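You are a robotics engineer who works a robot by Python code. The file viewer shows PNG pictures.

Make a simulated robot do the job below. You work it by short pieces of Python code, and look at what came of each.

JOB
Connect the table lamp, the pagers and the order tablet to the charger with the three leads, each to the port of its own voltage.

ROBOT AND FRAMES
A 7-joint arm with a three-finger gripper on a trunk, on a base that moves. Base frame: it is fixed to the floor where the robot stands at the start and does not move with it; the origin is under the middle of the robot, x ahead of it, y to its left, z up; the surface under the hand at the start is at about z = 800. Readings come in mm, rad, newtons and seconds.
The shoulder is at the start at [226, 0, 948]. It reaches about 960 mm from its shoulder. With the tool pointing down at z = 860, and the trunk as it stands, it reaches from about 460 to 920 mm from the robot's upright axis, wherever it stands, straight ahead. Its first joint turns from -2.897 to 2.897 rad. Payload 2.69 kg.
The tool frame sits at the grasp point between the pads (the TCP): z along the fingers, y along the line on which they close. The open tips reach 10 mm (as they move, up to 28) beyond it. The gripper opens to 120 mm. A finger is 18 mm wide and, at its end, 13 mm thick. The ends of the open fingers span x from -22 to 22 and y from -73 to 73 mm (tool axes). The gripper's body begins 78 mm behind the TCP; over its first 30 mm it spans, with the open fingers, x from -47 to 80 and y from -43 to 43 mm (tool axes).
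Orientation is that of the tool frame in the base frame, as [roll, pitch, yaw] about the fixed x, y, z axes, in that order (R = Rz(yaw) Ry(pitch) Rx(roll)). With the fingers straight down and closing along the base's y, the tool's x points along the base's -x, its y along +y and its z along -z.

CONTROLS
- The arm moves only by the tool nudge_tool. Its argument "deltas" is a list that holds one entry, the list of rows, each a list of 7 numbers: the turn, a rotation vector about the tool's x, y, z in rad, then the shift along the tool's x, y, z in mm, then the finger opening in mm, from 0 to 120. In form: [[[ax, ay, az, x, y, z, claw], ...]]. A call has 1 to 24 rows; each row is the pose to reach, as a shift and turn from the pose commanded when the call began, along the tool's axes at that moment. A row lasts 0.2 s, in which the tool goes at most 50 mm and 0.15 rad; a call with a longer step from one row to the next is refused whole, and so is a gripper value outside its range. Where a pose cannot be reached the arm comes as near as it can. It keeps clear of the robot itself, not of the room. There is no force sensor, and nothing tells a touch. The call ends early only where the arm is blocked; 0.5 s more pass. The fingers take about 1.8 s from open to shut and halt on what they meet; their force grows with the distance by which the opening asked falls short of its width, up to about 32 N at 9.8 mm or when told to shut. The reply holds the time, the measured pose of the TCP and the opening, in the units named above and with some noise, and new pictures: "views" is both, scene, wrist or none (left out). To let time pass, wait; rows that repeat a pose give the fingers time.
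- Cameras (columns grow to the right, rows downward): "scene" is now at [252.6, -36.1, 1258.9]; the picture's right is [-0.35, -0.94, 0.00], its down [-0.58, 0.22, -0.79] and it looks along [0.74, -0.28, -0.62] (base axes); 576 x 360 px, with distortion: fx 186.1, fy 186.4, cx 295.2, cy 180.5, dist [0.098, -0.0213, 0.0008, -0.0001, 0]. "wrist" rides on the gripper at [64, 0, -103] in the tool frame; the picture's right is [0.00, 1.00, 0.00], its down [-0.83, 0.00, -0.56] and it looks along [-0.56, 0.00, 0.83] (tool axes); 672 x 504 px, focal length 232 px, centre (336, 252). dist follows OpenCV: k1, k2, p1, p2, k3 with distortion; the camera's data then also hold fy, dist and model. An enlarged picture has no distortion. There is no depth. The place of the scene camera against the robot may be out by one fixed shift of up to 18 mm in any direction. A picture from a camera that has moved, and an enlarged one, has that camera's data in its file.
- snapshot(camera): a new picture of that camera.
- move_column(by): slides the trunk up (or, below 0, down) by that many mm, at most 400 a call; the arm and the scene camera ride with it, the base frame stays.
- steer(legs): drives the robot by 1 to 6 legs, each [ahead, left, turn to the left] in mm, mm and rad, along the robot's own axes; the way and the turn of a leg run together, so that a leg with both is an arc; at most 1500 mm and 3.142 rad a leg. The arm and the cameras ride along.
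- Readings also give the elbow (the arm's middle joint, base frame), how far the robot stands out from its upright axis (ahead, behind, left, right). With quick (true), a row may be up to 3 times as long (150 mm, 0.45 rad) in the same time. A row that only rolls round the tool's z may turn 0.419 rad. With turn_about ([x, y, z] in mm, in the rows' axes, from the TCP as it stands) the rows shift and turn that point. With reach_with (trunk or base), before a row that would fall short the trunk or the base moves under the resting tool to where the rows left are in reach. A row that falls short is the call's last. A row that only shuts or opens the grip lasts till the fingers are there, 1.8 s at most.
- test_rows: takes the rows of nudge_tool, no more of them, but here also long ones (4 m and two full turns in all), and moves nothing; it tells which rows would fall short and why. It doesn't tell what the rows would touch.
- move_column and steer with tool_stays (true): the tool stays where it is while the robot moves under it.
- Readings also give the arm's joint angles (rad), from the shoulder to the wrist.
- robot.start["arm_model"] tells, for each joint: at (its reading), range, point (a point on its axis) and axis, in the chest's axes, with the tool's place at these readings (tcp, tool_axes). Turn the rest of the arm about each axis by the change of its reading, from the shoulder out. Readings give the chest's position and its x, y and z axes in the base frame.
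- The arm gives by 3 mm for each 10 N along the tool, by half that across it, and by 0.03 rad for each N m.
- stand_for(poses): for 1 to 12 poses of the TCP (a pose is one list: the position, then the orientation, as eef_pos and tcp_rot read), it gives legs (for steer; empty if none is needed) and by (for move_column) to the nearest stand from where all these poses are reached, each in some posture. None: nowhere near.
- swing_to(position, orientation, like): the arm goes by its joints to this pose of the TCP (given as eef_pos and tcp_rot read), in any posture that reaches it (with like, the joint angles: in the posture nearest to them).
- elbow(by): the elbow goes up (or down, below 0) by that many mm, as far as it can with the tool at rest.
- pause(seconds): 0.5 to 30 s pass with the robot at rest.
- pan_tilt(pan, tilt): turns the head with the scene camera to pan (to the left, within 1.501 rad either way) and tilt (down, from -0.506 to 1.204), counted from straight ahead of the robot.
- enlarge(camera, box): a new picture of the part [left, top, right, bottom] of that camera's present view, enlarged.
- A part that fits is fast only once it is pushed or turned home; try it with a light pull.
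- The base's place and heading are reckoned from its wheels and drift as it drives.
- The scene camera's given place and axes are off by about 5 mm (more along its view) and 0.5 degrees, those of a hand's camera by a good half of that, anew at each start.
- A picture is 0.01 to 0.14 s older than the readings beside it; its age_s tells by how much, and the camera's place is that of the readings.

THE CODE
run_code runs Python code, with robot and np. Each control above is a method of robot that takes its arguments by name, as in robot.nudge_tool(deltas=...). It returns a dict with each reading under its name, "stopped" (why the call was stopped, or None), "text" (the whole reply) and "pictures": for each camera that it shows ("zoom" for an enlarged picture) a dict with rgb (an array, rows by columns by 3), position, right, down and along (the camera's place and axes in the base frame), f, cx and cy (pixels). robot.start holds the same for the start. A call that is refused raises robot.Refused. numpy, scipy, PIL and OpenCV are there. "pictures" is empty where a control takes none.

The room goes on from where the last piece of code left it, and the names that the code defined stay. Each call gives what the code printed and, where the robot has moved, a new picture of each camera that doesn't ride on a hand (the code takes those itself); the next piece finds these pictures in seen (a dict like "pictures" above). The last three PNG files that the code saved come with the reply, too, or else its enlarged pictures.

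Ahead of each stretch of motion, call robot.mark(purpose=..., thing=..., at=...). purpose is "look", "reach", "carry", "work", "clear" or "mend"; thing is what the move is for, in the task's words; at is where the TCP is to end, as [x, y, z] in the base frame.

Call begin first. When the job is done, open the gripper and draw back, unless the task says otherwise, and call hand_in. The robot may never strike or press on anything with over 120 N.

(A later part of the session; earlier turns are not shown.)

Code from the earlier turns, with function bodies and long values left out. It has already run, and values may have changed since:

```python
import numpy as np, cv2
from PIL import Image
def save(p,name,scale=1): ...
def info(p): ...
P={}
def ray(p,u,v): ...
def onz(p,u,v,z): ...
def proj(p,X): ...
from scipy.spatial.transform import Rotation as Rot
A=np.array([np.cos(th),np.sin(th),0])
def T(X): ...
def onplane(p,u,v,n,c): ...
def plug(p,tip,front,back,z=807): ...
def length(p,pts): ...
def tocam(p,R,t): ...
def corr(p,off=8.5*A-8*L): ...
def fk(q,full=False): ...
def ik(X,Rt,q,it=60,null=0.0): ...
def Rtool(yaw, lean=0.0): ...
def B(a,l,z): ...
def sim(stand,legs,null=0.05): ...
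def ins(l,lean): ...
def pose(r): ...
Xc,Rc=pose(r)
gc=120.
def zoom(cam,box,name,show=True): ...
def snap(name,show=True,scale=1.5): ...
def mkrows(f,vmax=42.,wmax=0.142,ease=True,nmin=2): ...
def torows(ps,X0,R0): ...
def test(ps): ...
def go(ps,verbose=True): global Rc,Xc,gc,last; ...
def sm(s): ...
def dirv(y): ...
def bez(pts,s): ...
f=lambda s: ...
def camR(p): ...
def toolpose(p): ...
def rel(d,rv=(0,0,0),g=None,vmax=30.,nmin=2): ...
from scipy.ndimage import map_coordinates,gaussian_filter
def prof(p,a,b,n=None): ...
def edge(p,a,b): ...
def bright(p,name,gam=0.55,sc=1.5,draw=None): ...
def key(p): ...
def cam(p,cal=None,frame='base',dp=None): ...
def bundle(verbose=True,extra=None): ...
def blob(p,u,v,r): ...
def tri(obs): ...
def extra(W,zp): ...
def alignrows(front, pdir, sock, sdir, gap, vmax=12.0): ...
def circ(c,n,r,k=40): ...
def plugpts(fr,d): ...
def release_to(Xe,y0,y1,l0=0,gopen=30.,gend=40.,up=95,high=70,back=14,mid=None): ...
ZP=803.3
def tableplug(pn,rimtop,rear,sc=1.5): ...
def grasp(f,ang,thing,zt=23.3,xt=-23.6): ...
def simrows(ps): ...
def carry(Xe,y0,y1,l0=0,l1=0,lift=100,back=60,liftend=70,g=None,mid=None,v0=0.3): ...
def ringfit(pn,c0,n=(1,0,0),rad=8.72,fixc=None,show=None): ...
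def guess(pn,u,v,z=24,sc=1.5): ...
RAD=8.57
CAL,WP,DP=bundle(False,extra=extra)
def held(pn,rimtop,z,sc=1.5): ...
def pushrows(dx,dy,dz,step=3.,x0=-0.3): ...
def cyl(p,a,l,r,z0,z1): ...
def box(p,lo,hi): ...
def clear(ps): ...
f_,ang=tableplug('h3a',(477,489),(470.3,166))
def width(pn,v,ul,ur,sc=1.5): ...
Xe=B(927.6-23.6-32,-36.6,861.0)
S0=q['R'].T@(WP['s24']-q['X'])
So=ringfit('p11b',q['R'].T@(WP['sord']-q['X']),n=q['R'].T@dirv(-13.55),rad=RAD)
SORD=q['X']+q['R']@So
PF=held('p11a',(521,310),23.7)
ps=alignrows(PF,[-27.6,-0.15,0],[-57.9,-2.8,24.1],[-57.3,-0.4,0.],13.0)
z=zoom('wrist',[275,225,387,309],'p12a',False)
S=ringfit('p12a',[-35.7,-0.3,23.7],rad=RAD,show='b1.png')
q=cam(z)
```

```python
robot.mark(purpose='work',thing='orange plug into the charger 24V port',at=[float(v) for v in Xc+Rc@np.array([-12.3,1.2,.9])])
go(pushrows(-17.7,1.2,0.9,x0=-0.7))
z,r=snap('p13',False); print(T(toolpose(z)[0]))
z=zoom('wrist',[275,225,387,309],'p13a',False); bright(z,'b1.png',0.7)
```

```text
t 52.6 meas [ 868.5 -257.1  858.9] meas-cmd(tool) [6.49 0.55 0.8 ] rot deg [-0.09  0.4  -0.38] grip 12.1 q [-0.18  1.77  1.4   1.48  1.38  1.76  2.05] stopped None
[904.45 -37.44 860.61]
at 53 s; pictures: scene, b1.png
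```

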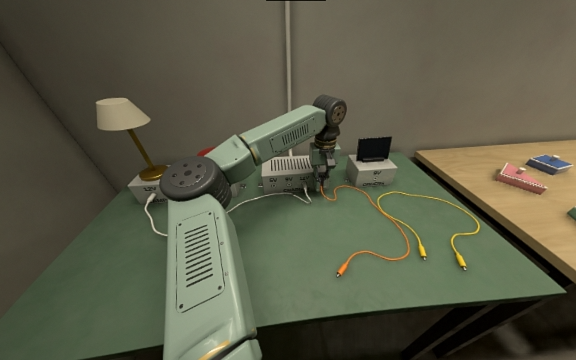

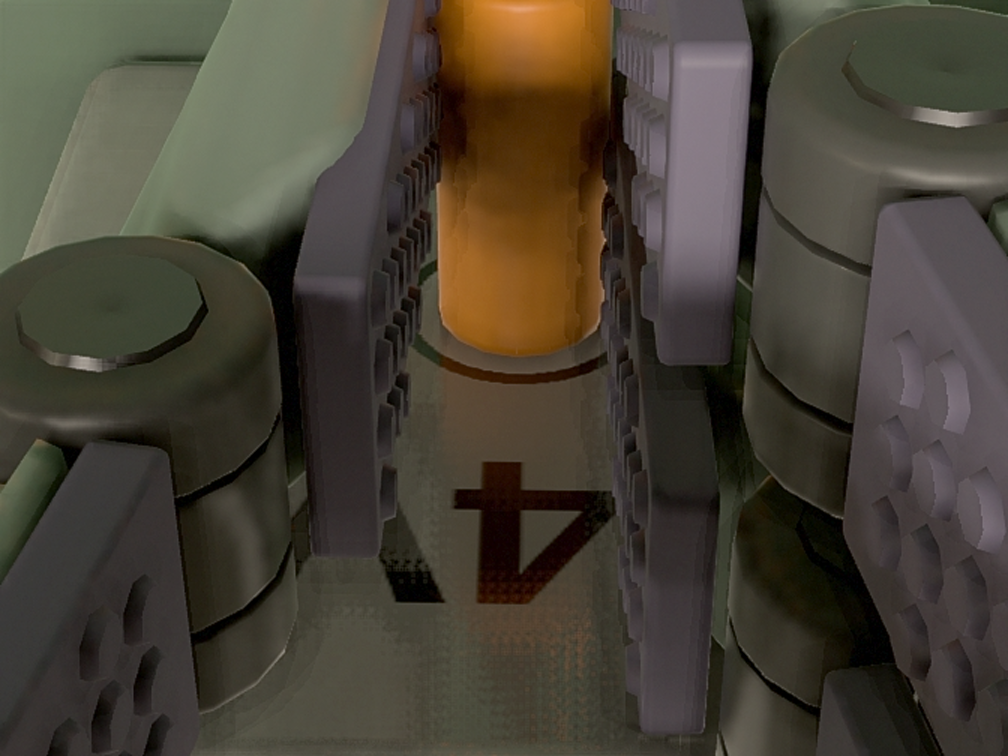

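```python
def gap(pn):
    p=P[pn]; im=p['rgb'].astype(float); col=np.log(im[:,335:360].mean(1)+10); g=gaussian_filter(col,(0.8,0),order=(1,0)); m=np.linalg.norm(g,axis=1); s=g.sum(1)
    def pk(y,lo,hi):
        i=lo+y[lo:hi].argmax(); return i+.5+0.5*(y[i-1]-y[i+1])/(y[i-1]-2*y[i]+y[i+1])
    rim=pk(-s,228,243); out=pk(s,int(rim)+10,int(rim)+45); return round(rim,1),round(out,1),round(out-rim,1)
for pn in('p4a','p5a','p8a','p9a','p10a','p13a'): print(pn,gap(pn))
ims=[cv2.resize((255*(P[pn]['rgb'][190:290,270:420]/255.)**.6).astype(np.uint8),None,fx=4,fy=4,interpolation=cv2.INTER_CUBIC) for pn in('p4a','p5a','p9a','p13a')]
Image.fromarray(np.vstack([np.hstack(ims[:2]),np.hstack(ims[2:])])).save('b1.png')
```

```text
p4a (np.float64(237.4), np.float64(254.6), np.float64(17.2))
p5a (np.float64(237.6), np.float64(255.4), np.float64(17.9))
p8a (np.float64(240.3), np.float64(267.8), np.float64(27.5))
p9a (np.float64(240.1), np.float64(257.3), np.float64(17.3))
p10a (np.float64(240.2), np.float64(258.5), np.float64(18.2))
p13a (np.float64(232.4), np.float64(255.8), np.float64(23.4))
at 53 s; pictures: b1.png
```

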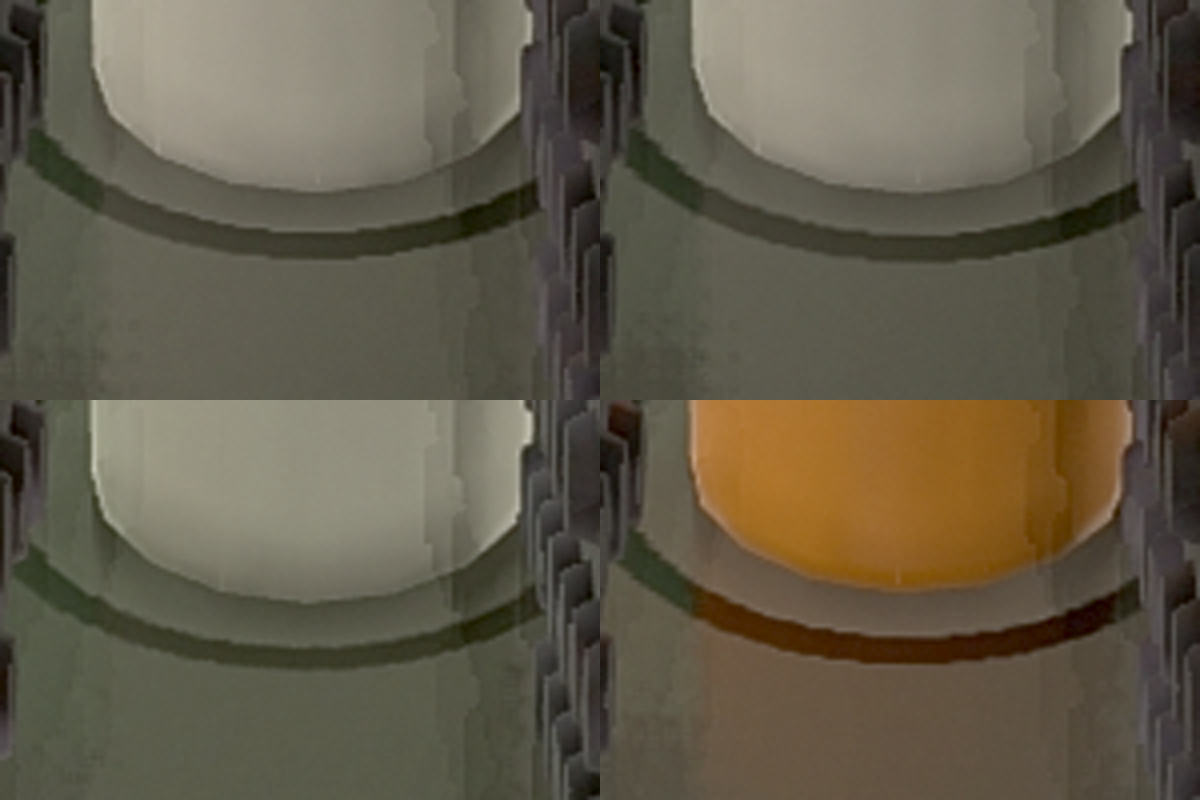

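```python
go(rel([6.9,0,0.3],vmax=4.0))
z,r=snap('p14',False); print(T(toolpose(z)[0]))
z=zoom('wrist',[275,225,387,309],'p14a',False); bright(z,'b1.png',0.7); print(gap('p14a'))
z=zoom('scene',[300,180,430,290],'s14')
q=cam(P['g3c']); F=onz(q,322.5/1.5,640/1.5,ZP);Rr=onz(q,444.5/1.5,288/1.5,ZP); d=F-Rr; print(F,np.linalg.norm(d),np.degrees(np.arctan2(d[1],d[0])))
```

```text
t 53.5 meas [ 868.4 -257.   858.7] meas-cmd(tool) [-0.29  0.63  0.7 ] rot deg [ 0.02 -0.06 -0.2 ] grip 12.1 q [-0.19  1.77  1.4   1.49  1.39  1.76  2.05] stopped None
[903.48 -35.45 860.92]
(np.float64(232.4), np.float64(255.8), np.float64(23.4))
[ 594.16 -169.74  803.3 ] 28.758570443691614 117.11577995149634
at 54 s; pictures: scene, b1.png, s14.png
```

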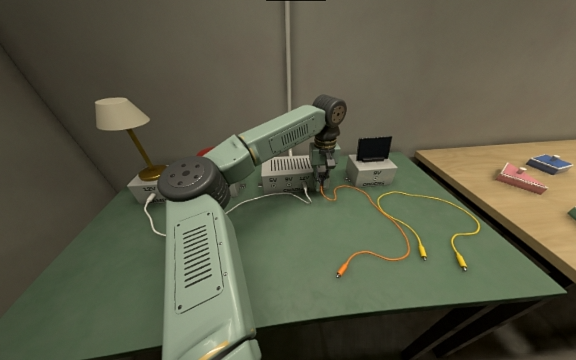

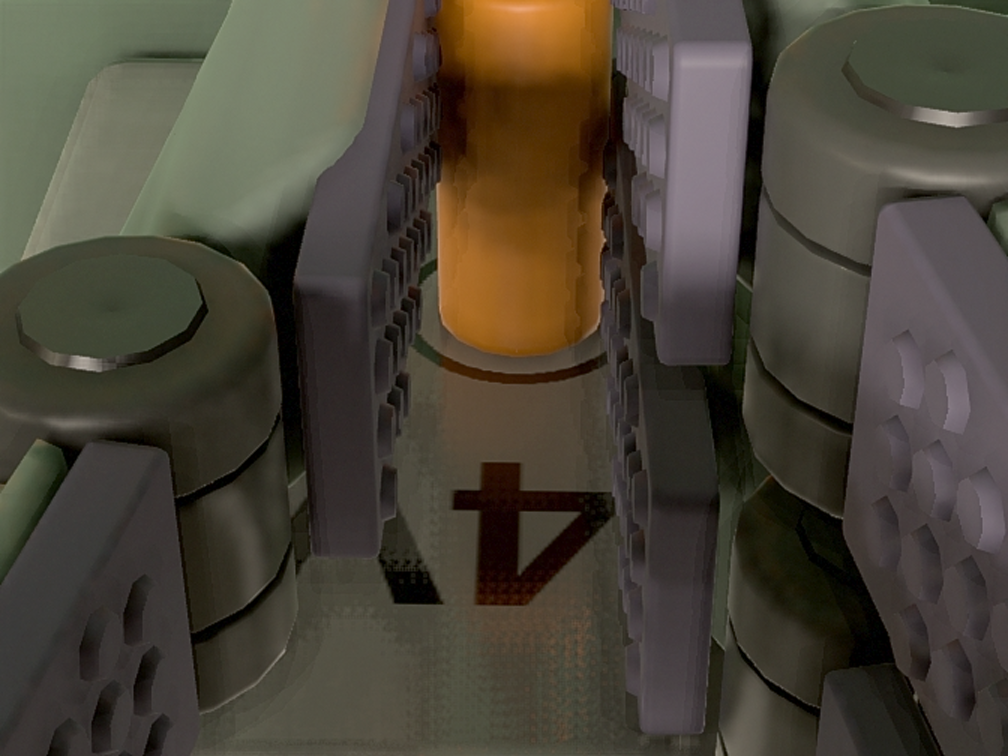

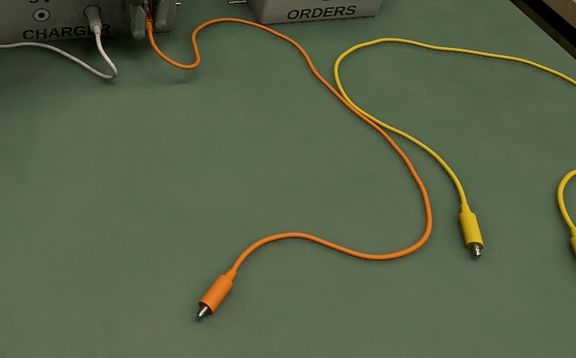

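```python
Xe=np.array([605.8,-193.0,866.])
a1,a2=release_to(Xe,-13.55,116.5,up=70,high=60,back=20); print(len(a2),test(a1+a2),clear(a2)); print(np.array([T(p[0]) for p in a2]).round(0)[::3])
robot.mark(purpose='clear',thing='orange plug in the charger 24V port',at=[float(v) for v in a1[-1][0]])
go(a1)
z,r=snap('r3',False); z=zoom('wrist',[275,190,387,274],'r3a',False); bright(z,'b1.png',0.7)
robot.mark(purpose='reach',thing='orange lead, second plug',at=[605.8,-193.0,827.])
go(a2)
z,r=snap('h4'); z=zoom('wrist',[280,180,392,264],'h4a',False); bright(z,'b2.png',0.7)
```

```text
18 every row is in reach {'stack': np.float64(258.0), 'shade': np.float64(431.0), 'pagerbox': np.float64(254.0), 'charger': np.float64(81.0), 'tablet': np.float64(107.0), 'lampbox': np.float64(436.0)}
[[891. -38. 886.]
 [844. -38. 910.]
 [788. -38. 919.]
 [731. -39. 917.]
 [680. -39. 907.]
 [642. -39. 884.]]
t 55.1 meas [ 860.  -255.6  880.6] meas-cmd(tool) [ 1.2   0.01 -1.2 ] rot deg [ 0.09 -0.17 -0.2 ] grip 29.6 q [-0.2   1.79  1.37  1.5   1.36  1.78  2.04] stopped None
t 59.0 meas [ 606.  -192.4  867.2] meas-cmd(tool) [-0.45 -0.45 -1.2 ] rot deg [ 0.15  0.17 -0.13] grip 39.7 q [-0.42  1.9   1.2   2.33  1.09  1.6  -0.87] stopped None
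at 59 s; pictures: scene, b1.png, h4.png, b2.png
```

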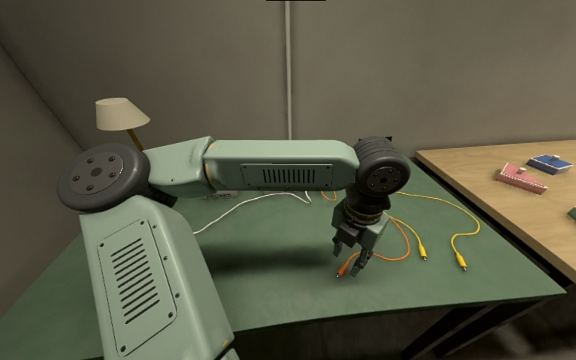

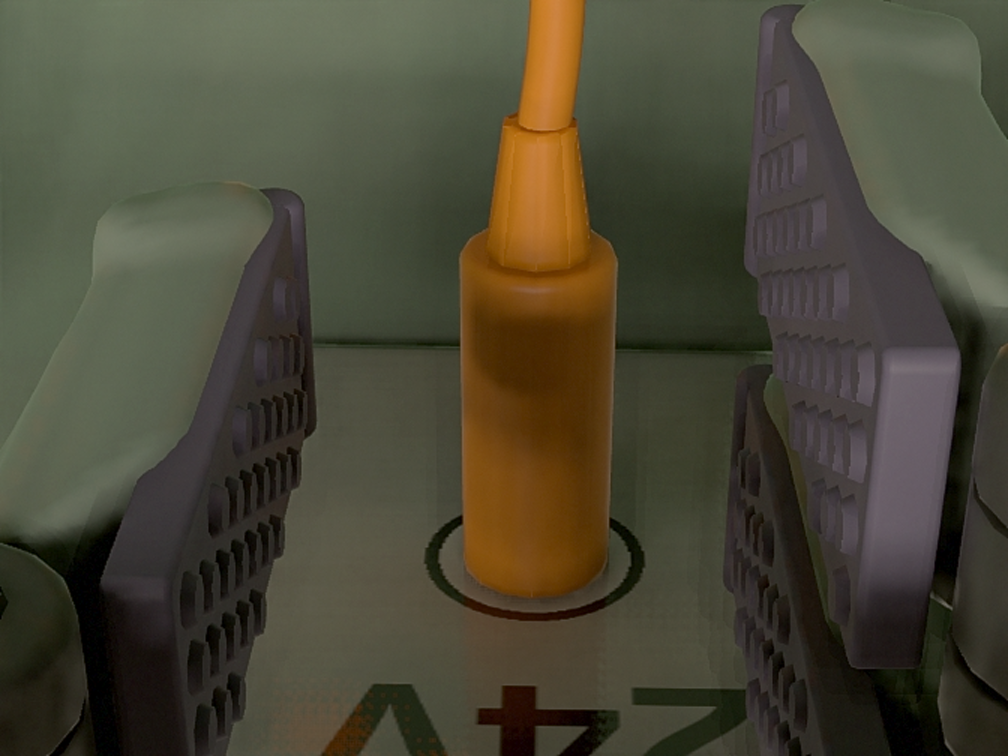

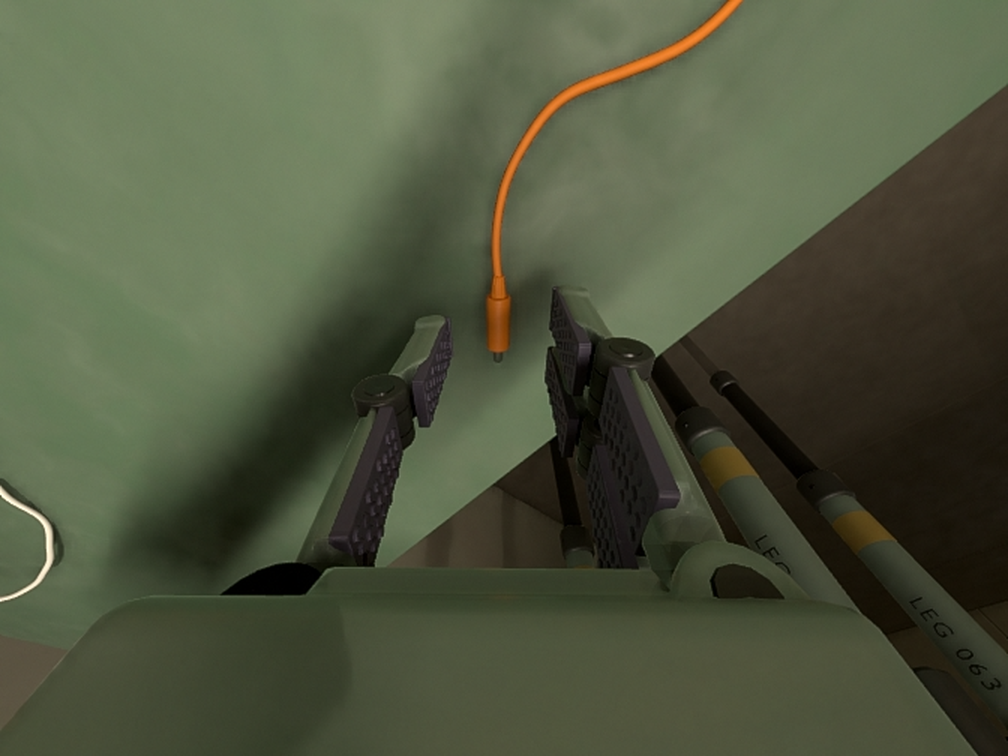

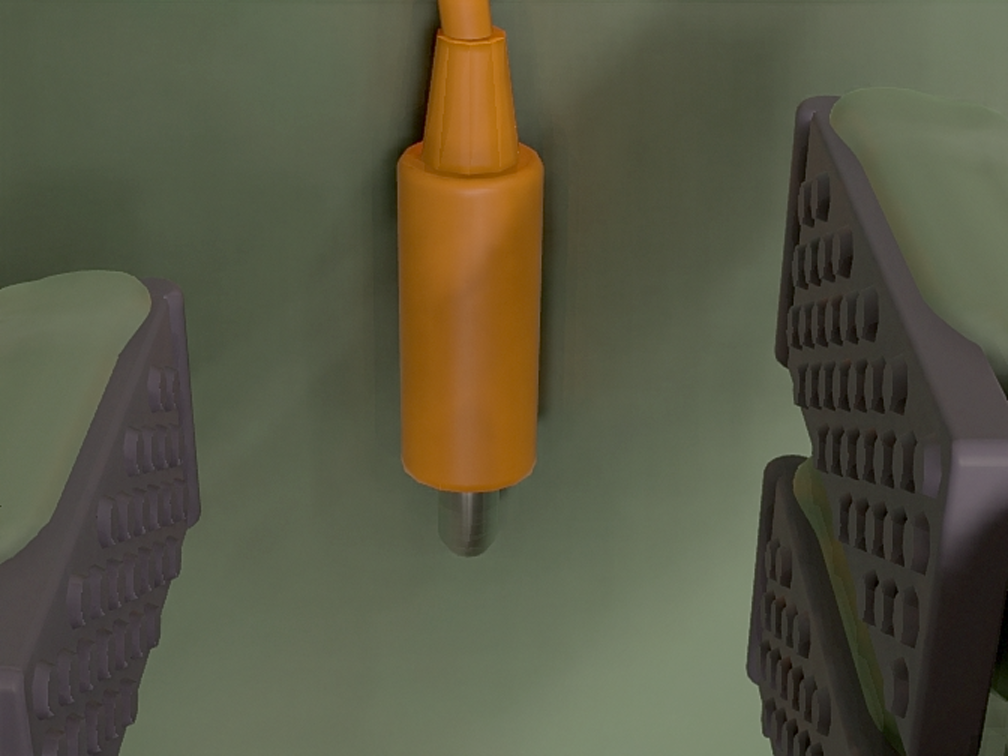

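```python
f_,ang=tableplug('h4a',(469,492),(470.5,166))
grasp(f_,ang,'orange lead, second plug',xt=-23.8)
z,r=snap('g4',False); print(toolpose(z)[0])
z=zoom('wrist',[275,200,387,284],'g4a',False); bright(z,'b1.png',0.7)
for lean in(40,45,50):
    Xi=B(923.3-23.6,314.7,837.5)-Rtool(-13.6,lean)[:,2]*23.6
    print(lean,clear([(Xi,Rtool(-13.6,lean),0)]))
```

```text
front [-23.94  -1.42  63.71] rear [ 3.35 -1.36 63.8 ] len 27.3 turn about z 0.12 world [ 596.08 -171.06  803.3 ] tool-cmd [-0.24  0.23 -1.08]
shift [-0.14 -1.16 40.41]
t 60.7 meas [ 606.5 -193.   827.2] meas-cmd(tool) [ 0.45  0.54 -1.61] rot deg [ 0.02 -0.   -0.08] grip 11.8 q [-0.41  1.85  1.3   2.38  1.19  1.55 -0.89] stopped None
[ 605.16 -192.41  828.08]
40 {'stack': np.float64(-0.0), 'shade': np.float64(187.0), 'pagerbox': np.float64(30.0), 'charger': np.float64(39.0), 'tablet': np.float64(285.0), 'lampbox': np.float64(172.0)}
45 {'stack': np.float64(4.0), 'shade': np.float64(197.0), 'pagerbox': np.float64(28.0), 'charger': np.float64(29.0), 'tablet': np.float64(266.0), 'lampbox': np.float64(180.0)}
50 {'stack': np.float64(11.0), 'shade': np.float64(207.0), 'pagerbox': np.float64(28.0), 'charger': np.float64(17.0), 'tablet': np.float64(250.0), 'lampbox': np.float64(187.0)}
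at 61 s; pictures: scene, b1.png
```

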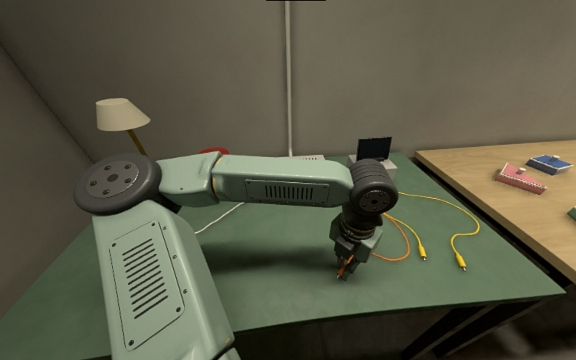

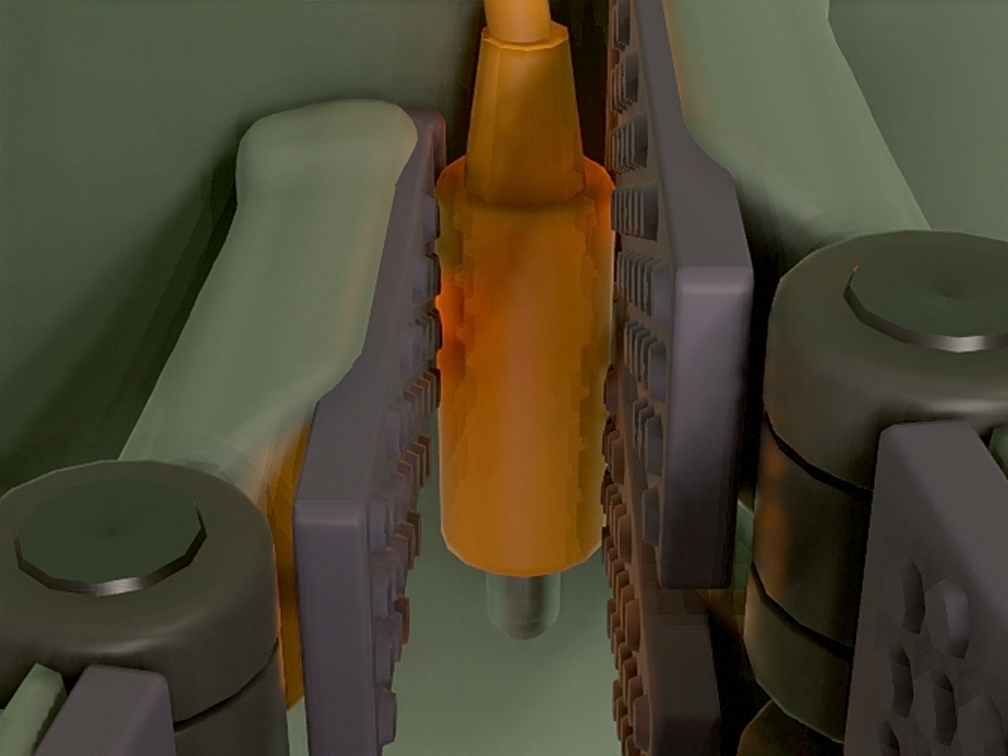

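```python
b=cam(P['w1b'])
print('box top',[T(onz(b,*uv,878.5)) for uv in[(198,151),(468,206),(128,330)]],'stack foot front',T(onz(b,305,202,878.5)))
for z_ in (940,945,950,955):
    pts=np.array([T(onz(b,*uv,z_)) for uv in [(184,400),(434,400),(310,478),(310,337),(220,455),(400,450),(220,355),(400,360)]])
    M=np.c_[2*pts[:,:2],np.ones(len(pts))];s=np.linalg.lstsq(M,(pts[:,:2]**2).sum(1),rcond=None)[0];print(z_,s[:2],np.sqrt(s[2]+s[0]**2+s[1]**2))
print('charger left top',T(onplane(cam(P['p1b']),570,418,A,927)))
LE=50
Xe=B(923.4-23.4-32,314.7,837.6)-Rtool(-13.6,LE)[:,2]*24.2
ps=carry(Xe,116.4,-13.6,0,LE,lift=130,liftend=45,back=80,v0=0.25); print(len(ps),test(ps),clear(ps)); print(np.array([T(p[0]) for p in ps]).round(0)[::2])
print(test(ps+[(Xe+38*A,ps[-1][1],0)]))
o=simrows(ps+[(Xe+38*A,ps[-1][1],0)])
for q,e,pts,axs in o[::3]+[o[-1]]: print(q,round(e,1),'elbow',T(pts[3]).round(0),'wrist',T(pts[5]).round(0))
```

```text
box top [array([922.27, 254.67, 878.5 ]), array([923.09, 371.02, 878.5 ]), array([1041.42,  256.38,  878.5 ])] stack foot front [938.7  305.48 878.5 ]
940 [986.35 315.31] 47.766228652398496
945 [978.63 311.82] 46.651491130651856
950 [970.9  308.33] 45.53675360891707
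955 [963.18 304.84] 44.42201608720683
charger left top [927.  162.5 881.4]
19 every row is in reach {'stack': np.float64(34.0), 'shade': np.float64(212.0), 'pagerbox': np.float64(30.0), 'charger': np.float64(20.0), 'tablet': np.float64(257.0), 'lampbox': np.float64(188.0)}
[[637. -35. 846.]
 [652.  -4. 882.]
 [674.  40. 899.]
 [699.  88. 905.]
 [725. 134. 905.]
 [752. 178. 900.]
 [779. 219. 893.]
 [810. 257. 882.]
 [844. 288. 866.]
 [868. 296. 853.]]
every row is in reach
[-0.42  1.85  1.24  2.36  1.14  1.59 -0.84] 0.0 elbow [ 664.  325. 1059.] wrist [ 637.  -35. 1081.]
[-0.57  1.8   1.09  2.3   1.08  1.76 -0.26] 0.0 elbow [ 635.  368. 1045.] wrist [ 662.   17. 1128.]
[-0.72  1.77  1.12  2.16  1.03  1.87  0.42] 0.0 elbow [ 600.  406. 1036.] wrist [ 726.   83. 1139.]
[-0.75  1.9   1.31  1.95  1.01  1.97  1.07] 0.0 elbow [ 587.  402. 1073.] wrist [ 803.  116. 1126.]
[-0.67  2.09  1.6   1.8   1.12  2.    1.66] 0.0 elbow [ 594.  365. 1125.] wrist [ 857.  119. 1091.]
[-0.59  2.11  1.79  1.79  1.43  1.98  2.07] 0.0 elbow [ 610.  345. 1128.] wrist [ 872.  113. 1040.]
[-0.58  2.08  1.84  1.82  1.68  1.89  2.29] 0.0 elbow [ 616.  349. 1115.] wrist [ 870.  116. 1004.]
[-0.5   2.04  1.88  1.67  1.72  1.88  2.36] 0.0 elbow [ 636.  334. 1103.] wrist [ 908.  116. 1004.]
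at 61 s; pictures: scene
```

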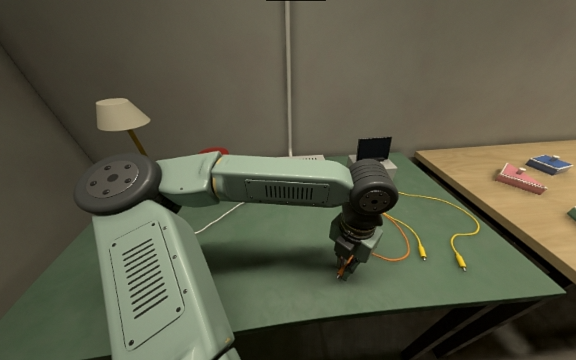

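```python
robot.mark(purpose='carry',thing='orange lead to the pagers',at=[float(v) for v in Xe+32*A])
go(ps)
z,r=snap('p15'); print(T(toolpose(z)[0]))
z=zoom('wrist',[275,230,387,314],'p15a',False)
q=cam(z);S0=q['R'].T@(B(923.4,314.7,837.6)-q['X']);print('expected',S0)
bright(z,'b1.png',0.7)
S=ringfit('p15a',S0,rad=RAD,show='b1.png');print(T(q['X']+q['R']@S), q['R'].T@dirv(-13.55)*57.3)
```

```text
t 65.0 meas [913.7  76.5 854.9] meas-cmd(tool) [ 0.89  2.23 -0.06] rot deg [ 0.06  0.17 -0.14] grip 11.8 q [-0.58  2.08  1.83  1.82  1.68  1.9   2.29] stopped None
[867.08 296.26 854.13]
expected [-56.55  -1.54  24.19]
p15a centre [-59.21  -0.52  25.32] n 87 rms 0.059
[926.04 316.27 837.66] [-57.3   -0.35  -0.11]
at 65 s; pictures: scene, p15.png, b1.png
```

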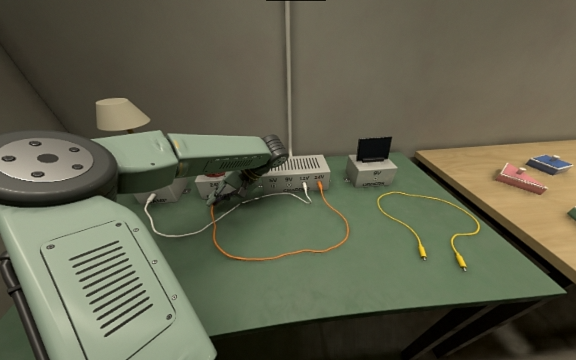

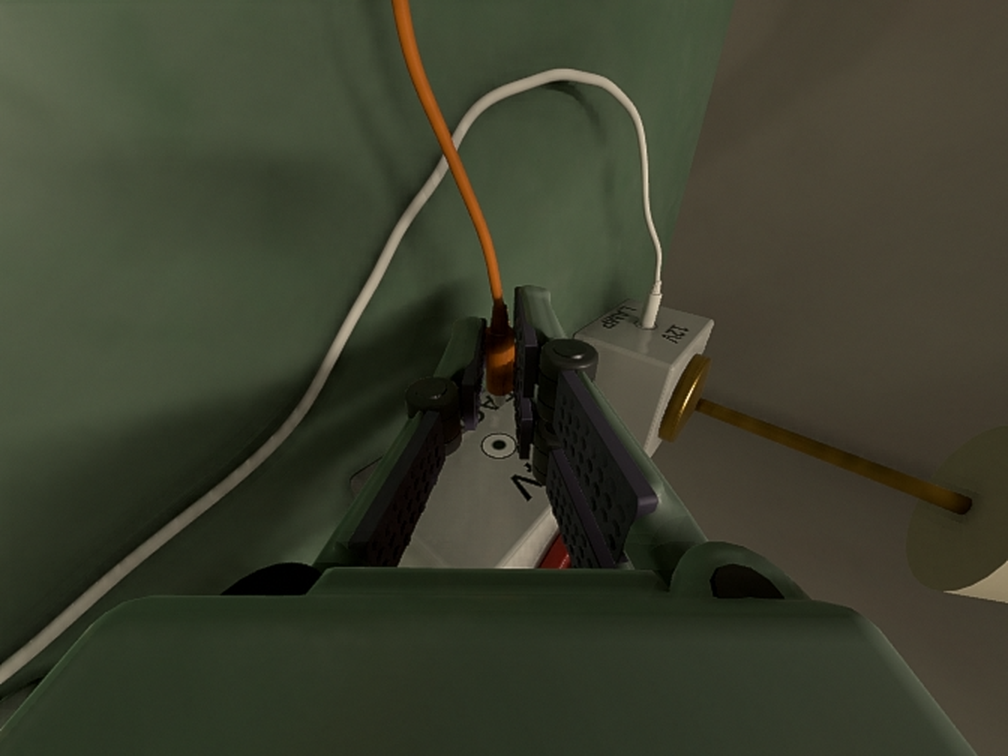

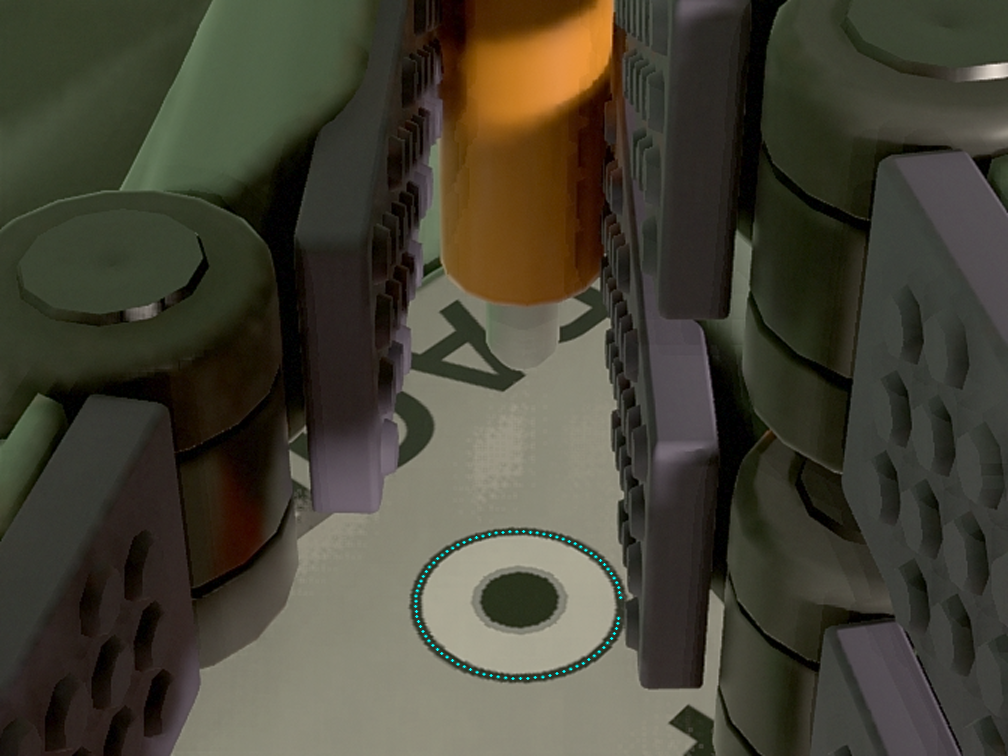

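```python
PF=held('p15a',(523,305),24.3); print(PF)
ps=alignrows(PF,[-27.6,-0.1,0],[-58.7,0.1,24.8],[-57.3,-0.3,0.],13.3)
go(ps)
z,r=snap('p16',False); print(T(toolpose(z)[0]))
z=zoom('wrist',[275,225,387,309],'p16a',False)
S=ringfit('p16a',[-35.7,-0.3,24.3],rad=RAD,show='b1.png'); q=cam(z);print(T(q['X']+q['R']@S))
z=zoom('scene',[180,120,300,220],'s16')
```

```text
[-23.13  -0.05  24.3 ]
shift [-22.28   0.25   0.5 ] turn [0.   0.   0.09]
t 66.0 meas [935.7  69.2 854.4] meas-cmd(tool) [ 0.06  0.36 -1.71] rot deg [ 0.06  0.28 -0.18] grip 11.8 q [-0.53  2.06  1.86  1.73  1.7   1.89  2.33] stopped None
[890.53 295.19 854.22]
p16a centre [-35.06   0.46  24.98] n 52 rms 0.041
[925.32 315.14 838.54]
at 66 s; pictures: scene, b1.png, s16.png
```

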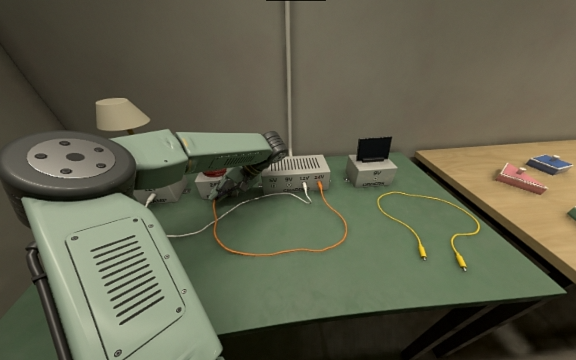

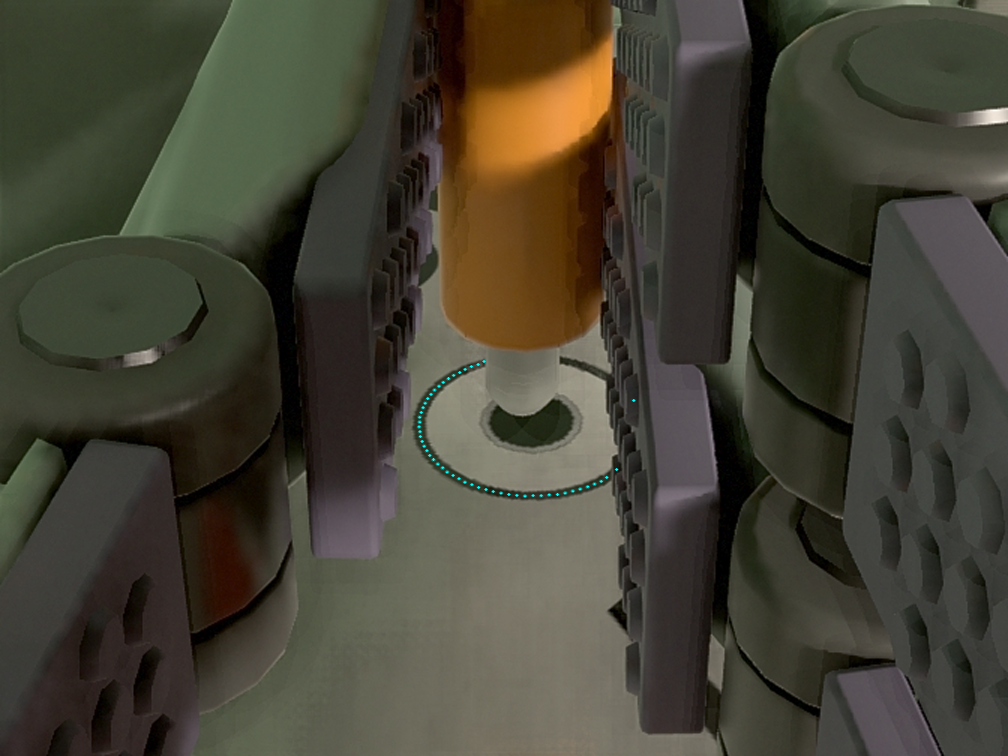

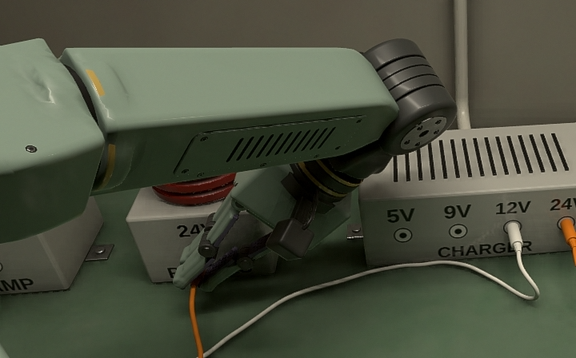

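```python
robot.mark(purpose='work',thing='orange plug into the pagers',at=[float(v) for v in Xc+Rc@np.array([-11.9,.5,.5])])
go(pushrows(-18.0,0.5,0.5,x0=-1))
z,r=snap('p17',False); print(T(toolpose(z)[0]))
z=zoom('wrist',[275,225,387,309],'p17a',False); bright(z,'b1.png',0.7); print(gap('p17a'))
```

```text
t 67.6 meas [948.5  68.2 853.6] meas-cmd(tool) [ 5.39  0.57 -0.13] rot deg [ 0.12  0.72 -0.1 ] grip 11.8 q [-0.5   2.04  1.88  1.67  1.71  1.89  2.36] stopped None
[902.03 297.03 853.63]
(np.float64(234.7), np.float64(255.9), np.float64(21.2))
at 68 s; pictures: scene, b1.png
```

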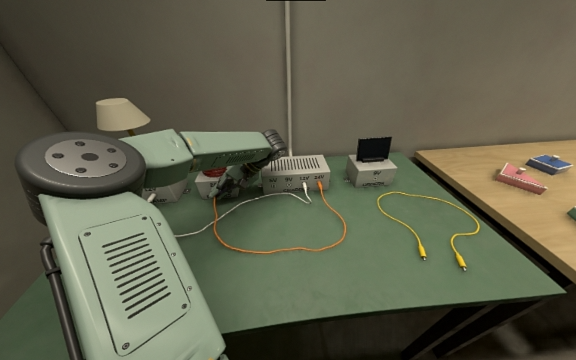

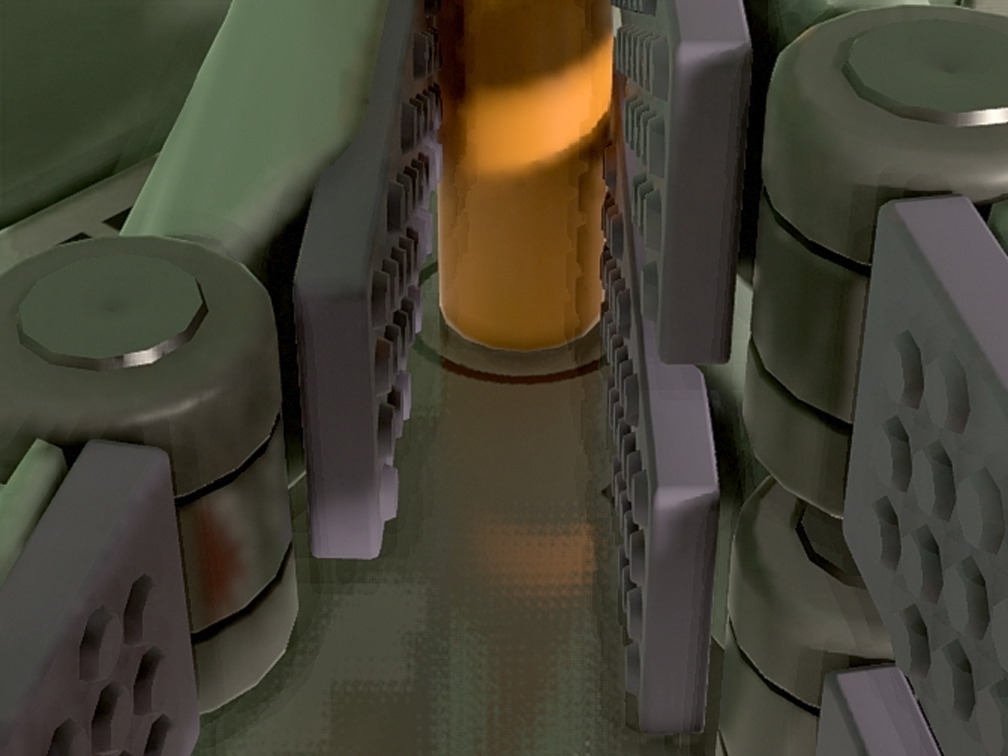

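```python
go(rel([-1.8,0,0],vmax=2.0))
z,r=snap('p18',False); print(T(toolpose(z)[0]))
z=zoom('wrist',[275,225,387,309],'p18a',False); bright(z,'b1.png',0.7); print(gap('p18a'))
```

```text
t 68.4 meas [948.6  68.2 853.6] meas-cmd(tool) [ 7.09  0.59 -0.11] rot deg [ 0.18  0.36 -0.09] grip 11.8 q [-0.5   2.04  1.88  1.67  1.71  1.89  2.36] stopped None
[900.93 296.21 854.19]
(np.float64(234.4), np.float64(254.5), np.float64(20.1))
at 68 s; pictures: scene, b1.png
```

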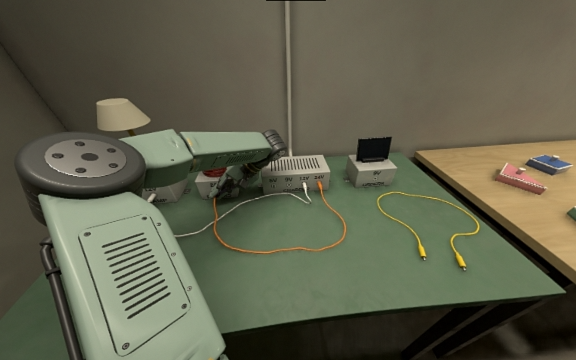

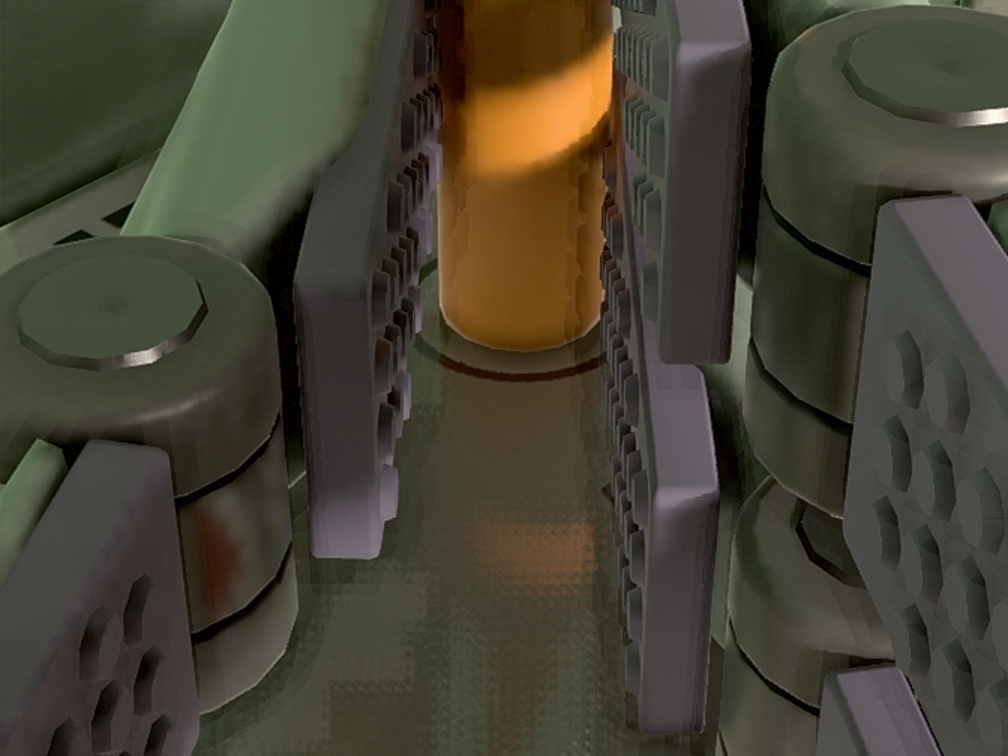

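```python
save(P['p18'],'p18.png',1.5)
z=zoom('scene',[185,140,281,210],'s18',False); bright(z,'b2.png',0.7,2)
z=zoom('wrist',[300,260,412,344],'p18b',False); bright(z,'b1.png',0.6)
def shift(a,b,box):
    x0,y0,x1,y1=box; A_=cv2.cvtColor(P[a]['rgb'],cv2.COLOR_RGB2GRAY).astype(np.float32)[y0:y1,x0:x1];B_=cv2.cvtColor(P[b]['rgb'],cv2.COLOR_RGB2GRAY).astype(np.float32)[y0:y1,x0:x1]
    w=np.eye(2,3,dtype=np.float32); cc,w=cv2.findTransformECC(A_,B_,w,cv2.MOTION_TRANSLATION,(3,100,1e-6),None,3); return w[:,2].round(2)
for bx in([590,290,670,400],[415,185,480,245],[320,35,430,80]):
    print(bx,shift('p17','p18',bx))
for n in('p15','p16','p17','p18','p2','p3','p4','p5','p7','p8','p9','p10','p12','p13','p14'):
    X,R=toolpose(P[n]); print(n,T(X),'pitch',np.degrees(R[:,2]@A).round(2))
```

```text
[590, 290, 670, 400] [-0.3  -0.86]
[415, 185, 480, 245] [ 0.11 -0.73]
[320, 35, 430, 80] [-0.03 -1.85]
p15 [867.08 296.26 854.13] pitch -0.57
p16 [890.53 295.19 854.22] pitch -0.61
p17 [902.03 297.03 853.63] pitch -1.0
p18 [900.93 296.21 854.19] pitch -0.87
p2 [891.15  17.46 859.86] pitch -0.12
p3 [898.92  17.31 861.41] pitch -0.71
p4 [903.65  18.01 862.63] pitch -0.98
p5 [902.84  18.22 861.57] pitch -0.39
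p7 [889.2  489.05 856.28] pitch -0.19
p8 [898.74 490.18 856.76] pitch -1.21
p9 [899.55 489.93 856.36] pitch -1.11
p10 [899.69 491.36 856.94] pitch -0.36
p12 [892.45 -38.59 861.55] pitch -0.13
p13 [904.45 -37.44 860.61] pitch -0.35
p14 [903.48 -35.45 860.92] pitch -0.07
at 68 s; pictures: p18.png, b2.png, b1.png
```

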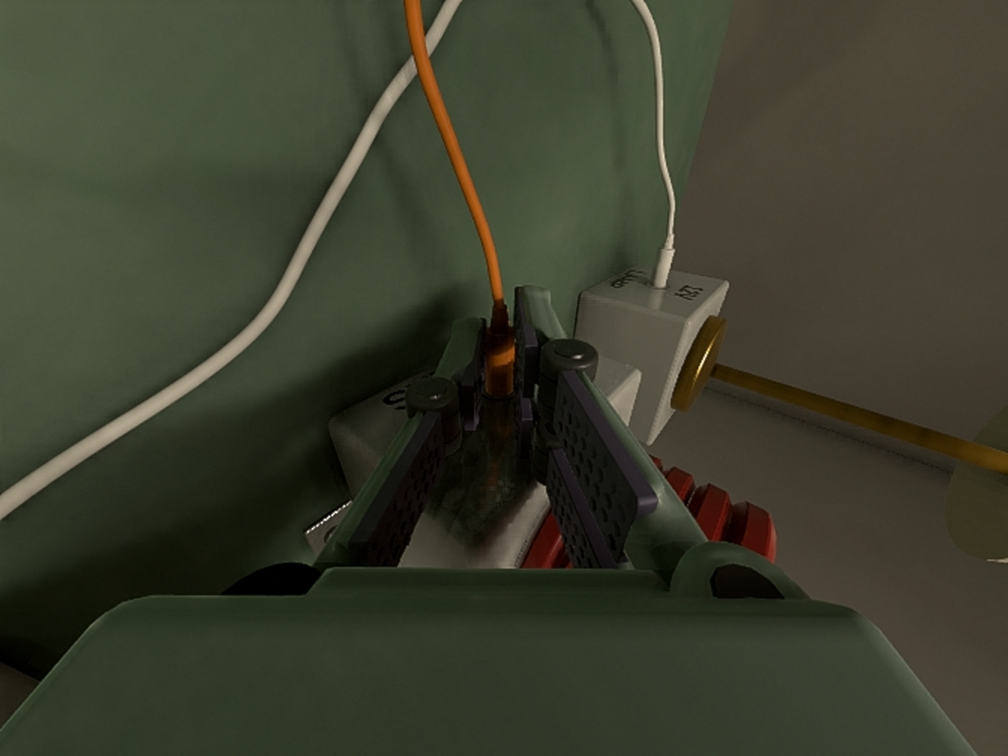

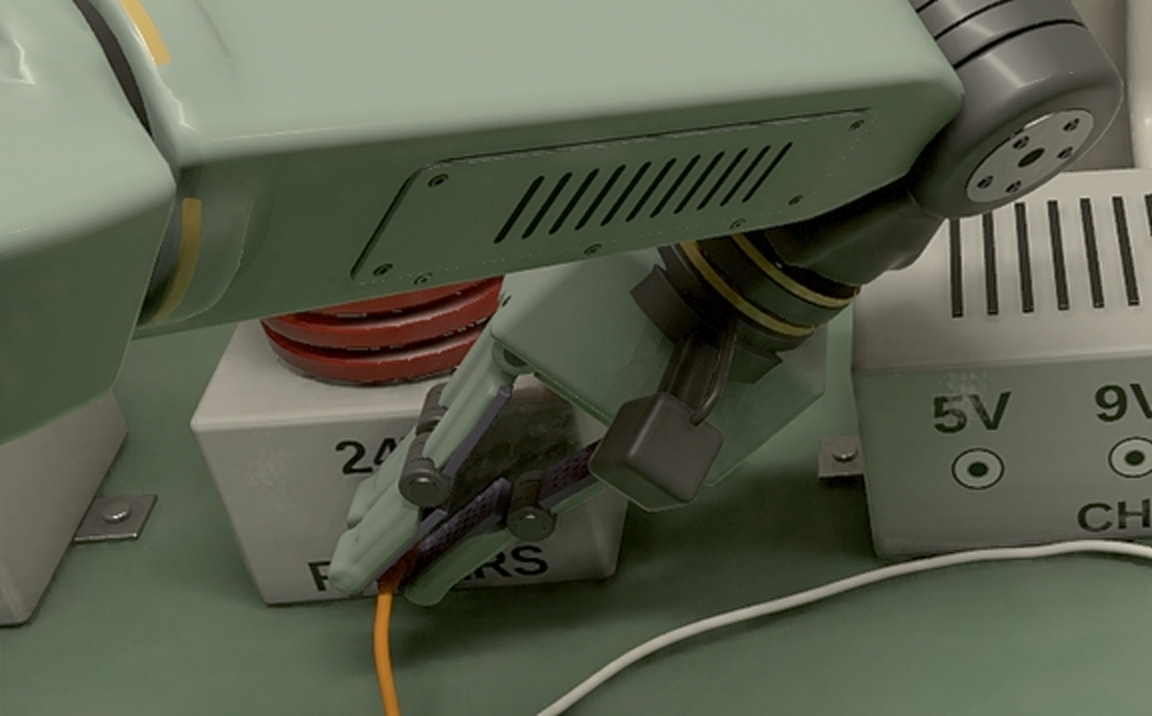

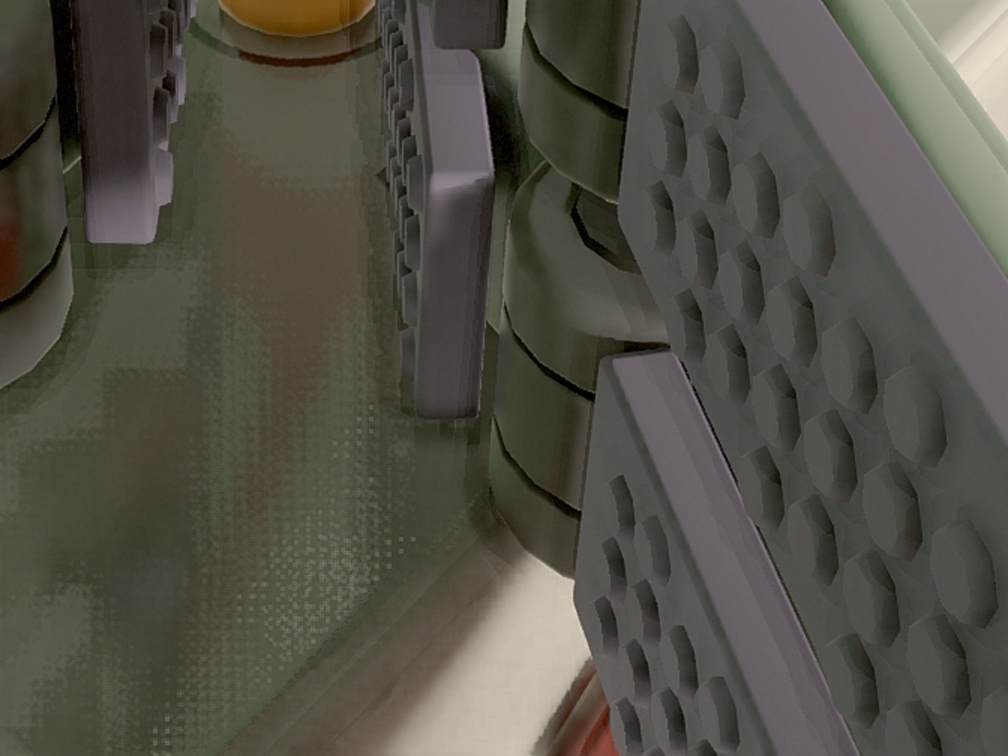

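```python
def about(pt,rv,d=(0,0,0),n=2):
    X0,R0,g0=Xc.copy(),Rc.copy(),gc; pt=np.array(pt,float); out=[]
    for s in np.linspace(0,1,n+1)[1:]:
        Rr=Rot.from_rotvec(np.radians(rv)*s).as_matrix(); out.append((X0+R0@(pt-Rr@pt+np.array(d)*s),R0@Rr,g0))
    return out
go(about([-23,0,24],[0,-1.2,0],[0.3,0,0]))
z,r=snap('p19',False); X,R=toolpose(z); print(T(X),'pitch',np.degrees(R[:,2]@A).round(2))
z=zoom('wrist',[275,225,387,309],'p19a',False); bright(z,'b1.png',0.7); print(gap('p19a'))
```

```text
t 69.0 meas [948.7  68.4 853.5] meas-cmd(tool) [ 6.24  0.65 -0.5 ] rot deg [0.12 1.01 0.14] grip 11.8 q [-0.51  2.05  1.88  1.68  1.72  1.88  2.36] stopped None
[901.43 297.91 852.85] pitch -0.32
(np.float64(234.6), np.float64(252.8), np.float64(18.2))
at 69 s; pictures: scene, b1.png
```

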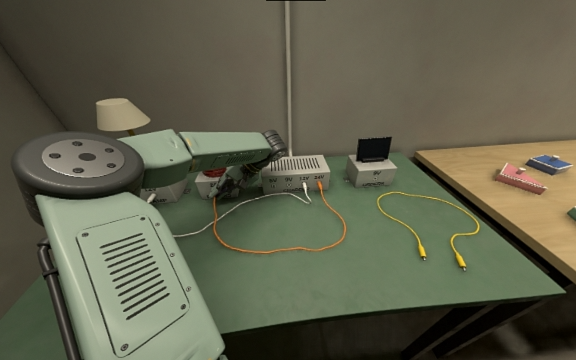

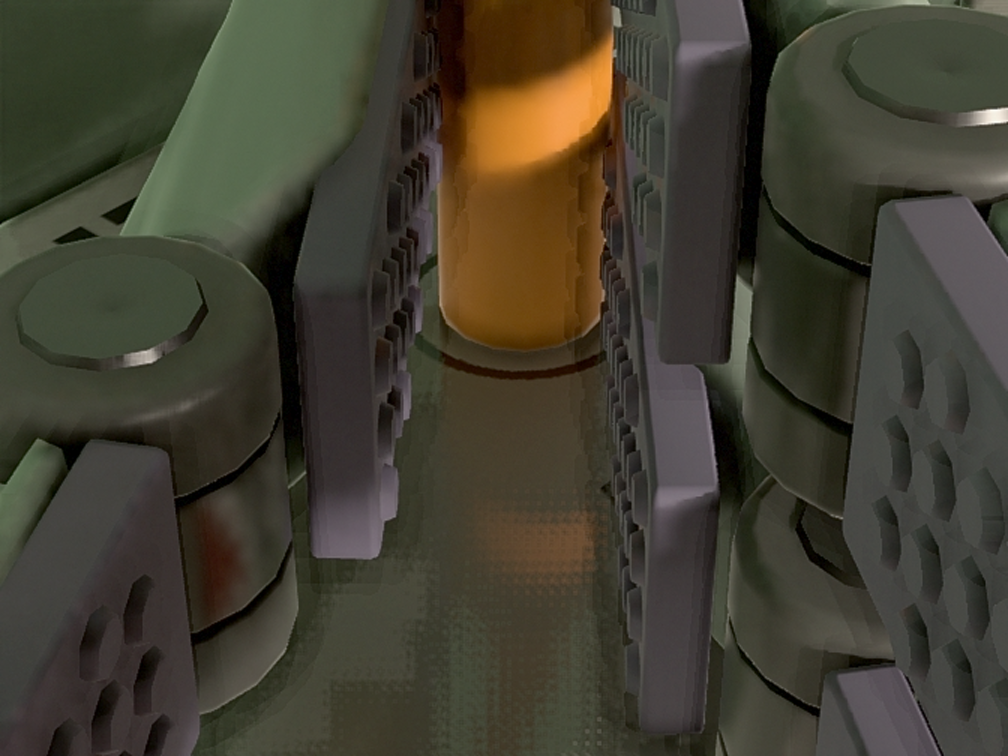

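```python
go(about([-23,0,24],[0,0.5,0],[7.7,0,0],n=3))
z,r=snap('p20',False); X,R=toolpose(z); print(T(X),'pitch',np.degrees(R[:,2]@A).round(2))
z=zoom('wrist',[275,225,387,309],'p20a',False); bright(z,'b1.png',0.7); print(gap('p20a'))
z=zoom('scene',[365,180,495,290],'s20')
```

```text
t 69.7 meas [948.6  68.5 853.3] meas-cmd(tool) [-1.13  0.55 -0.13] rot deg [ 0.    0.12 -0.13] grip 11.8 q [-0.51  2.05  1.87  1.69  1.72  1.88  2.36] stopped None
[902.56 296.88 853.02] pitch 0.13
(np.float64(234.7), np.float64(253.6), np.float64(18.9))
at 70 s; pictures: scene, b1.png, s20.png
```

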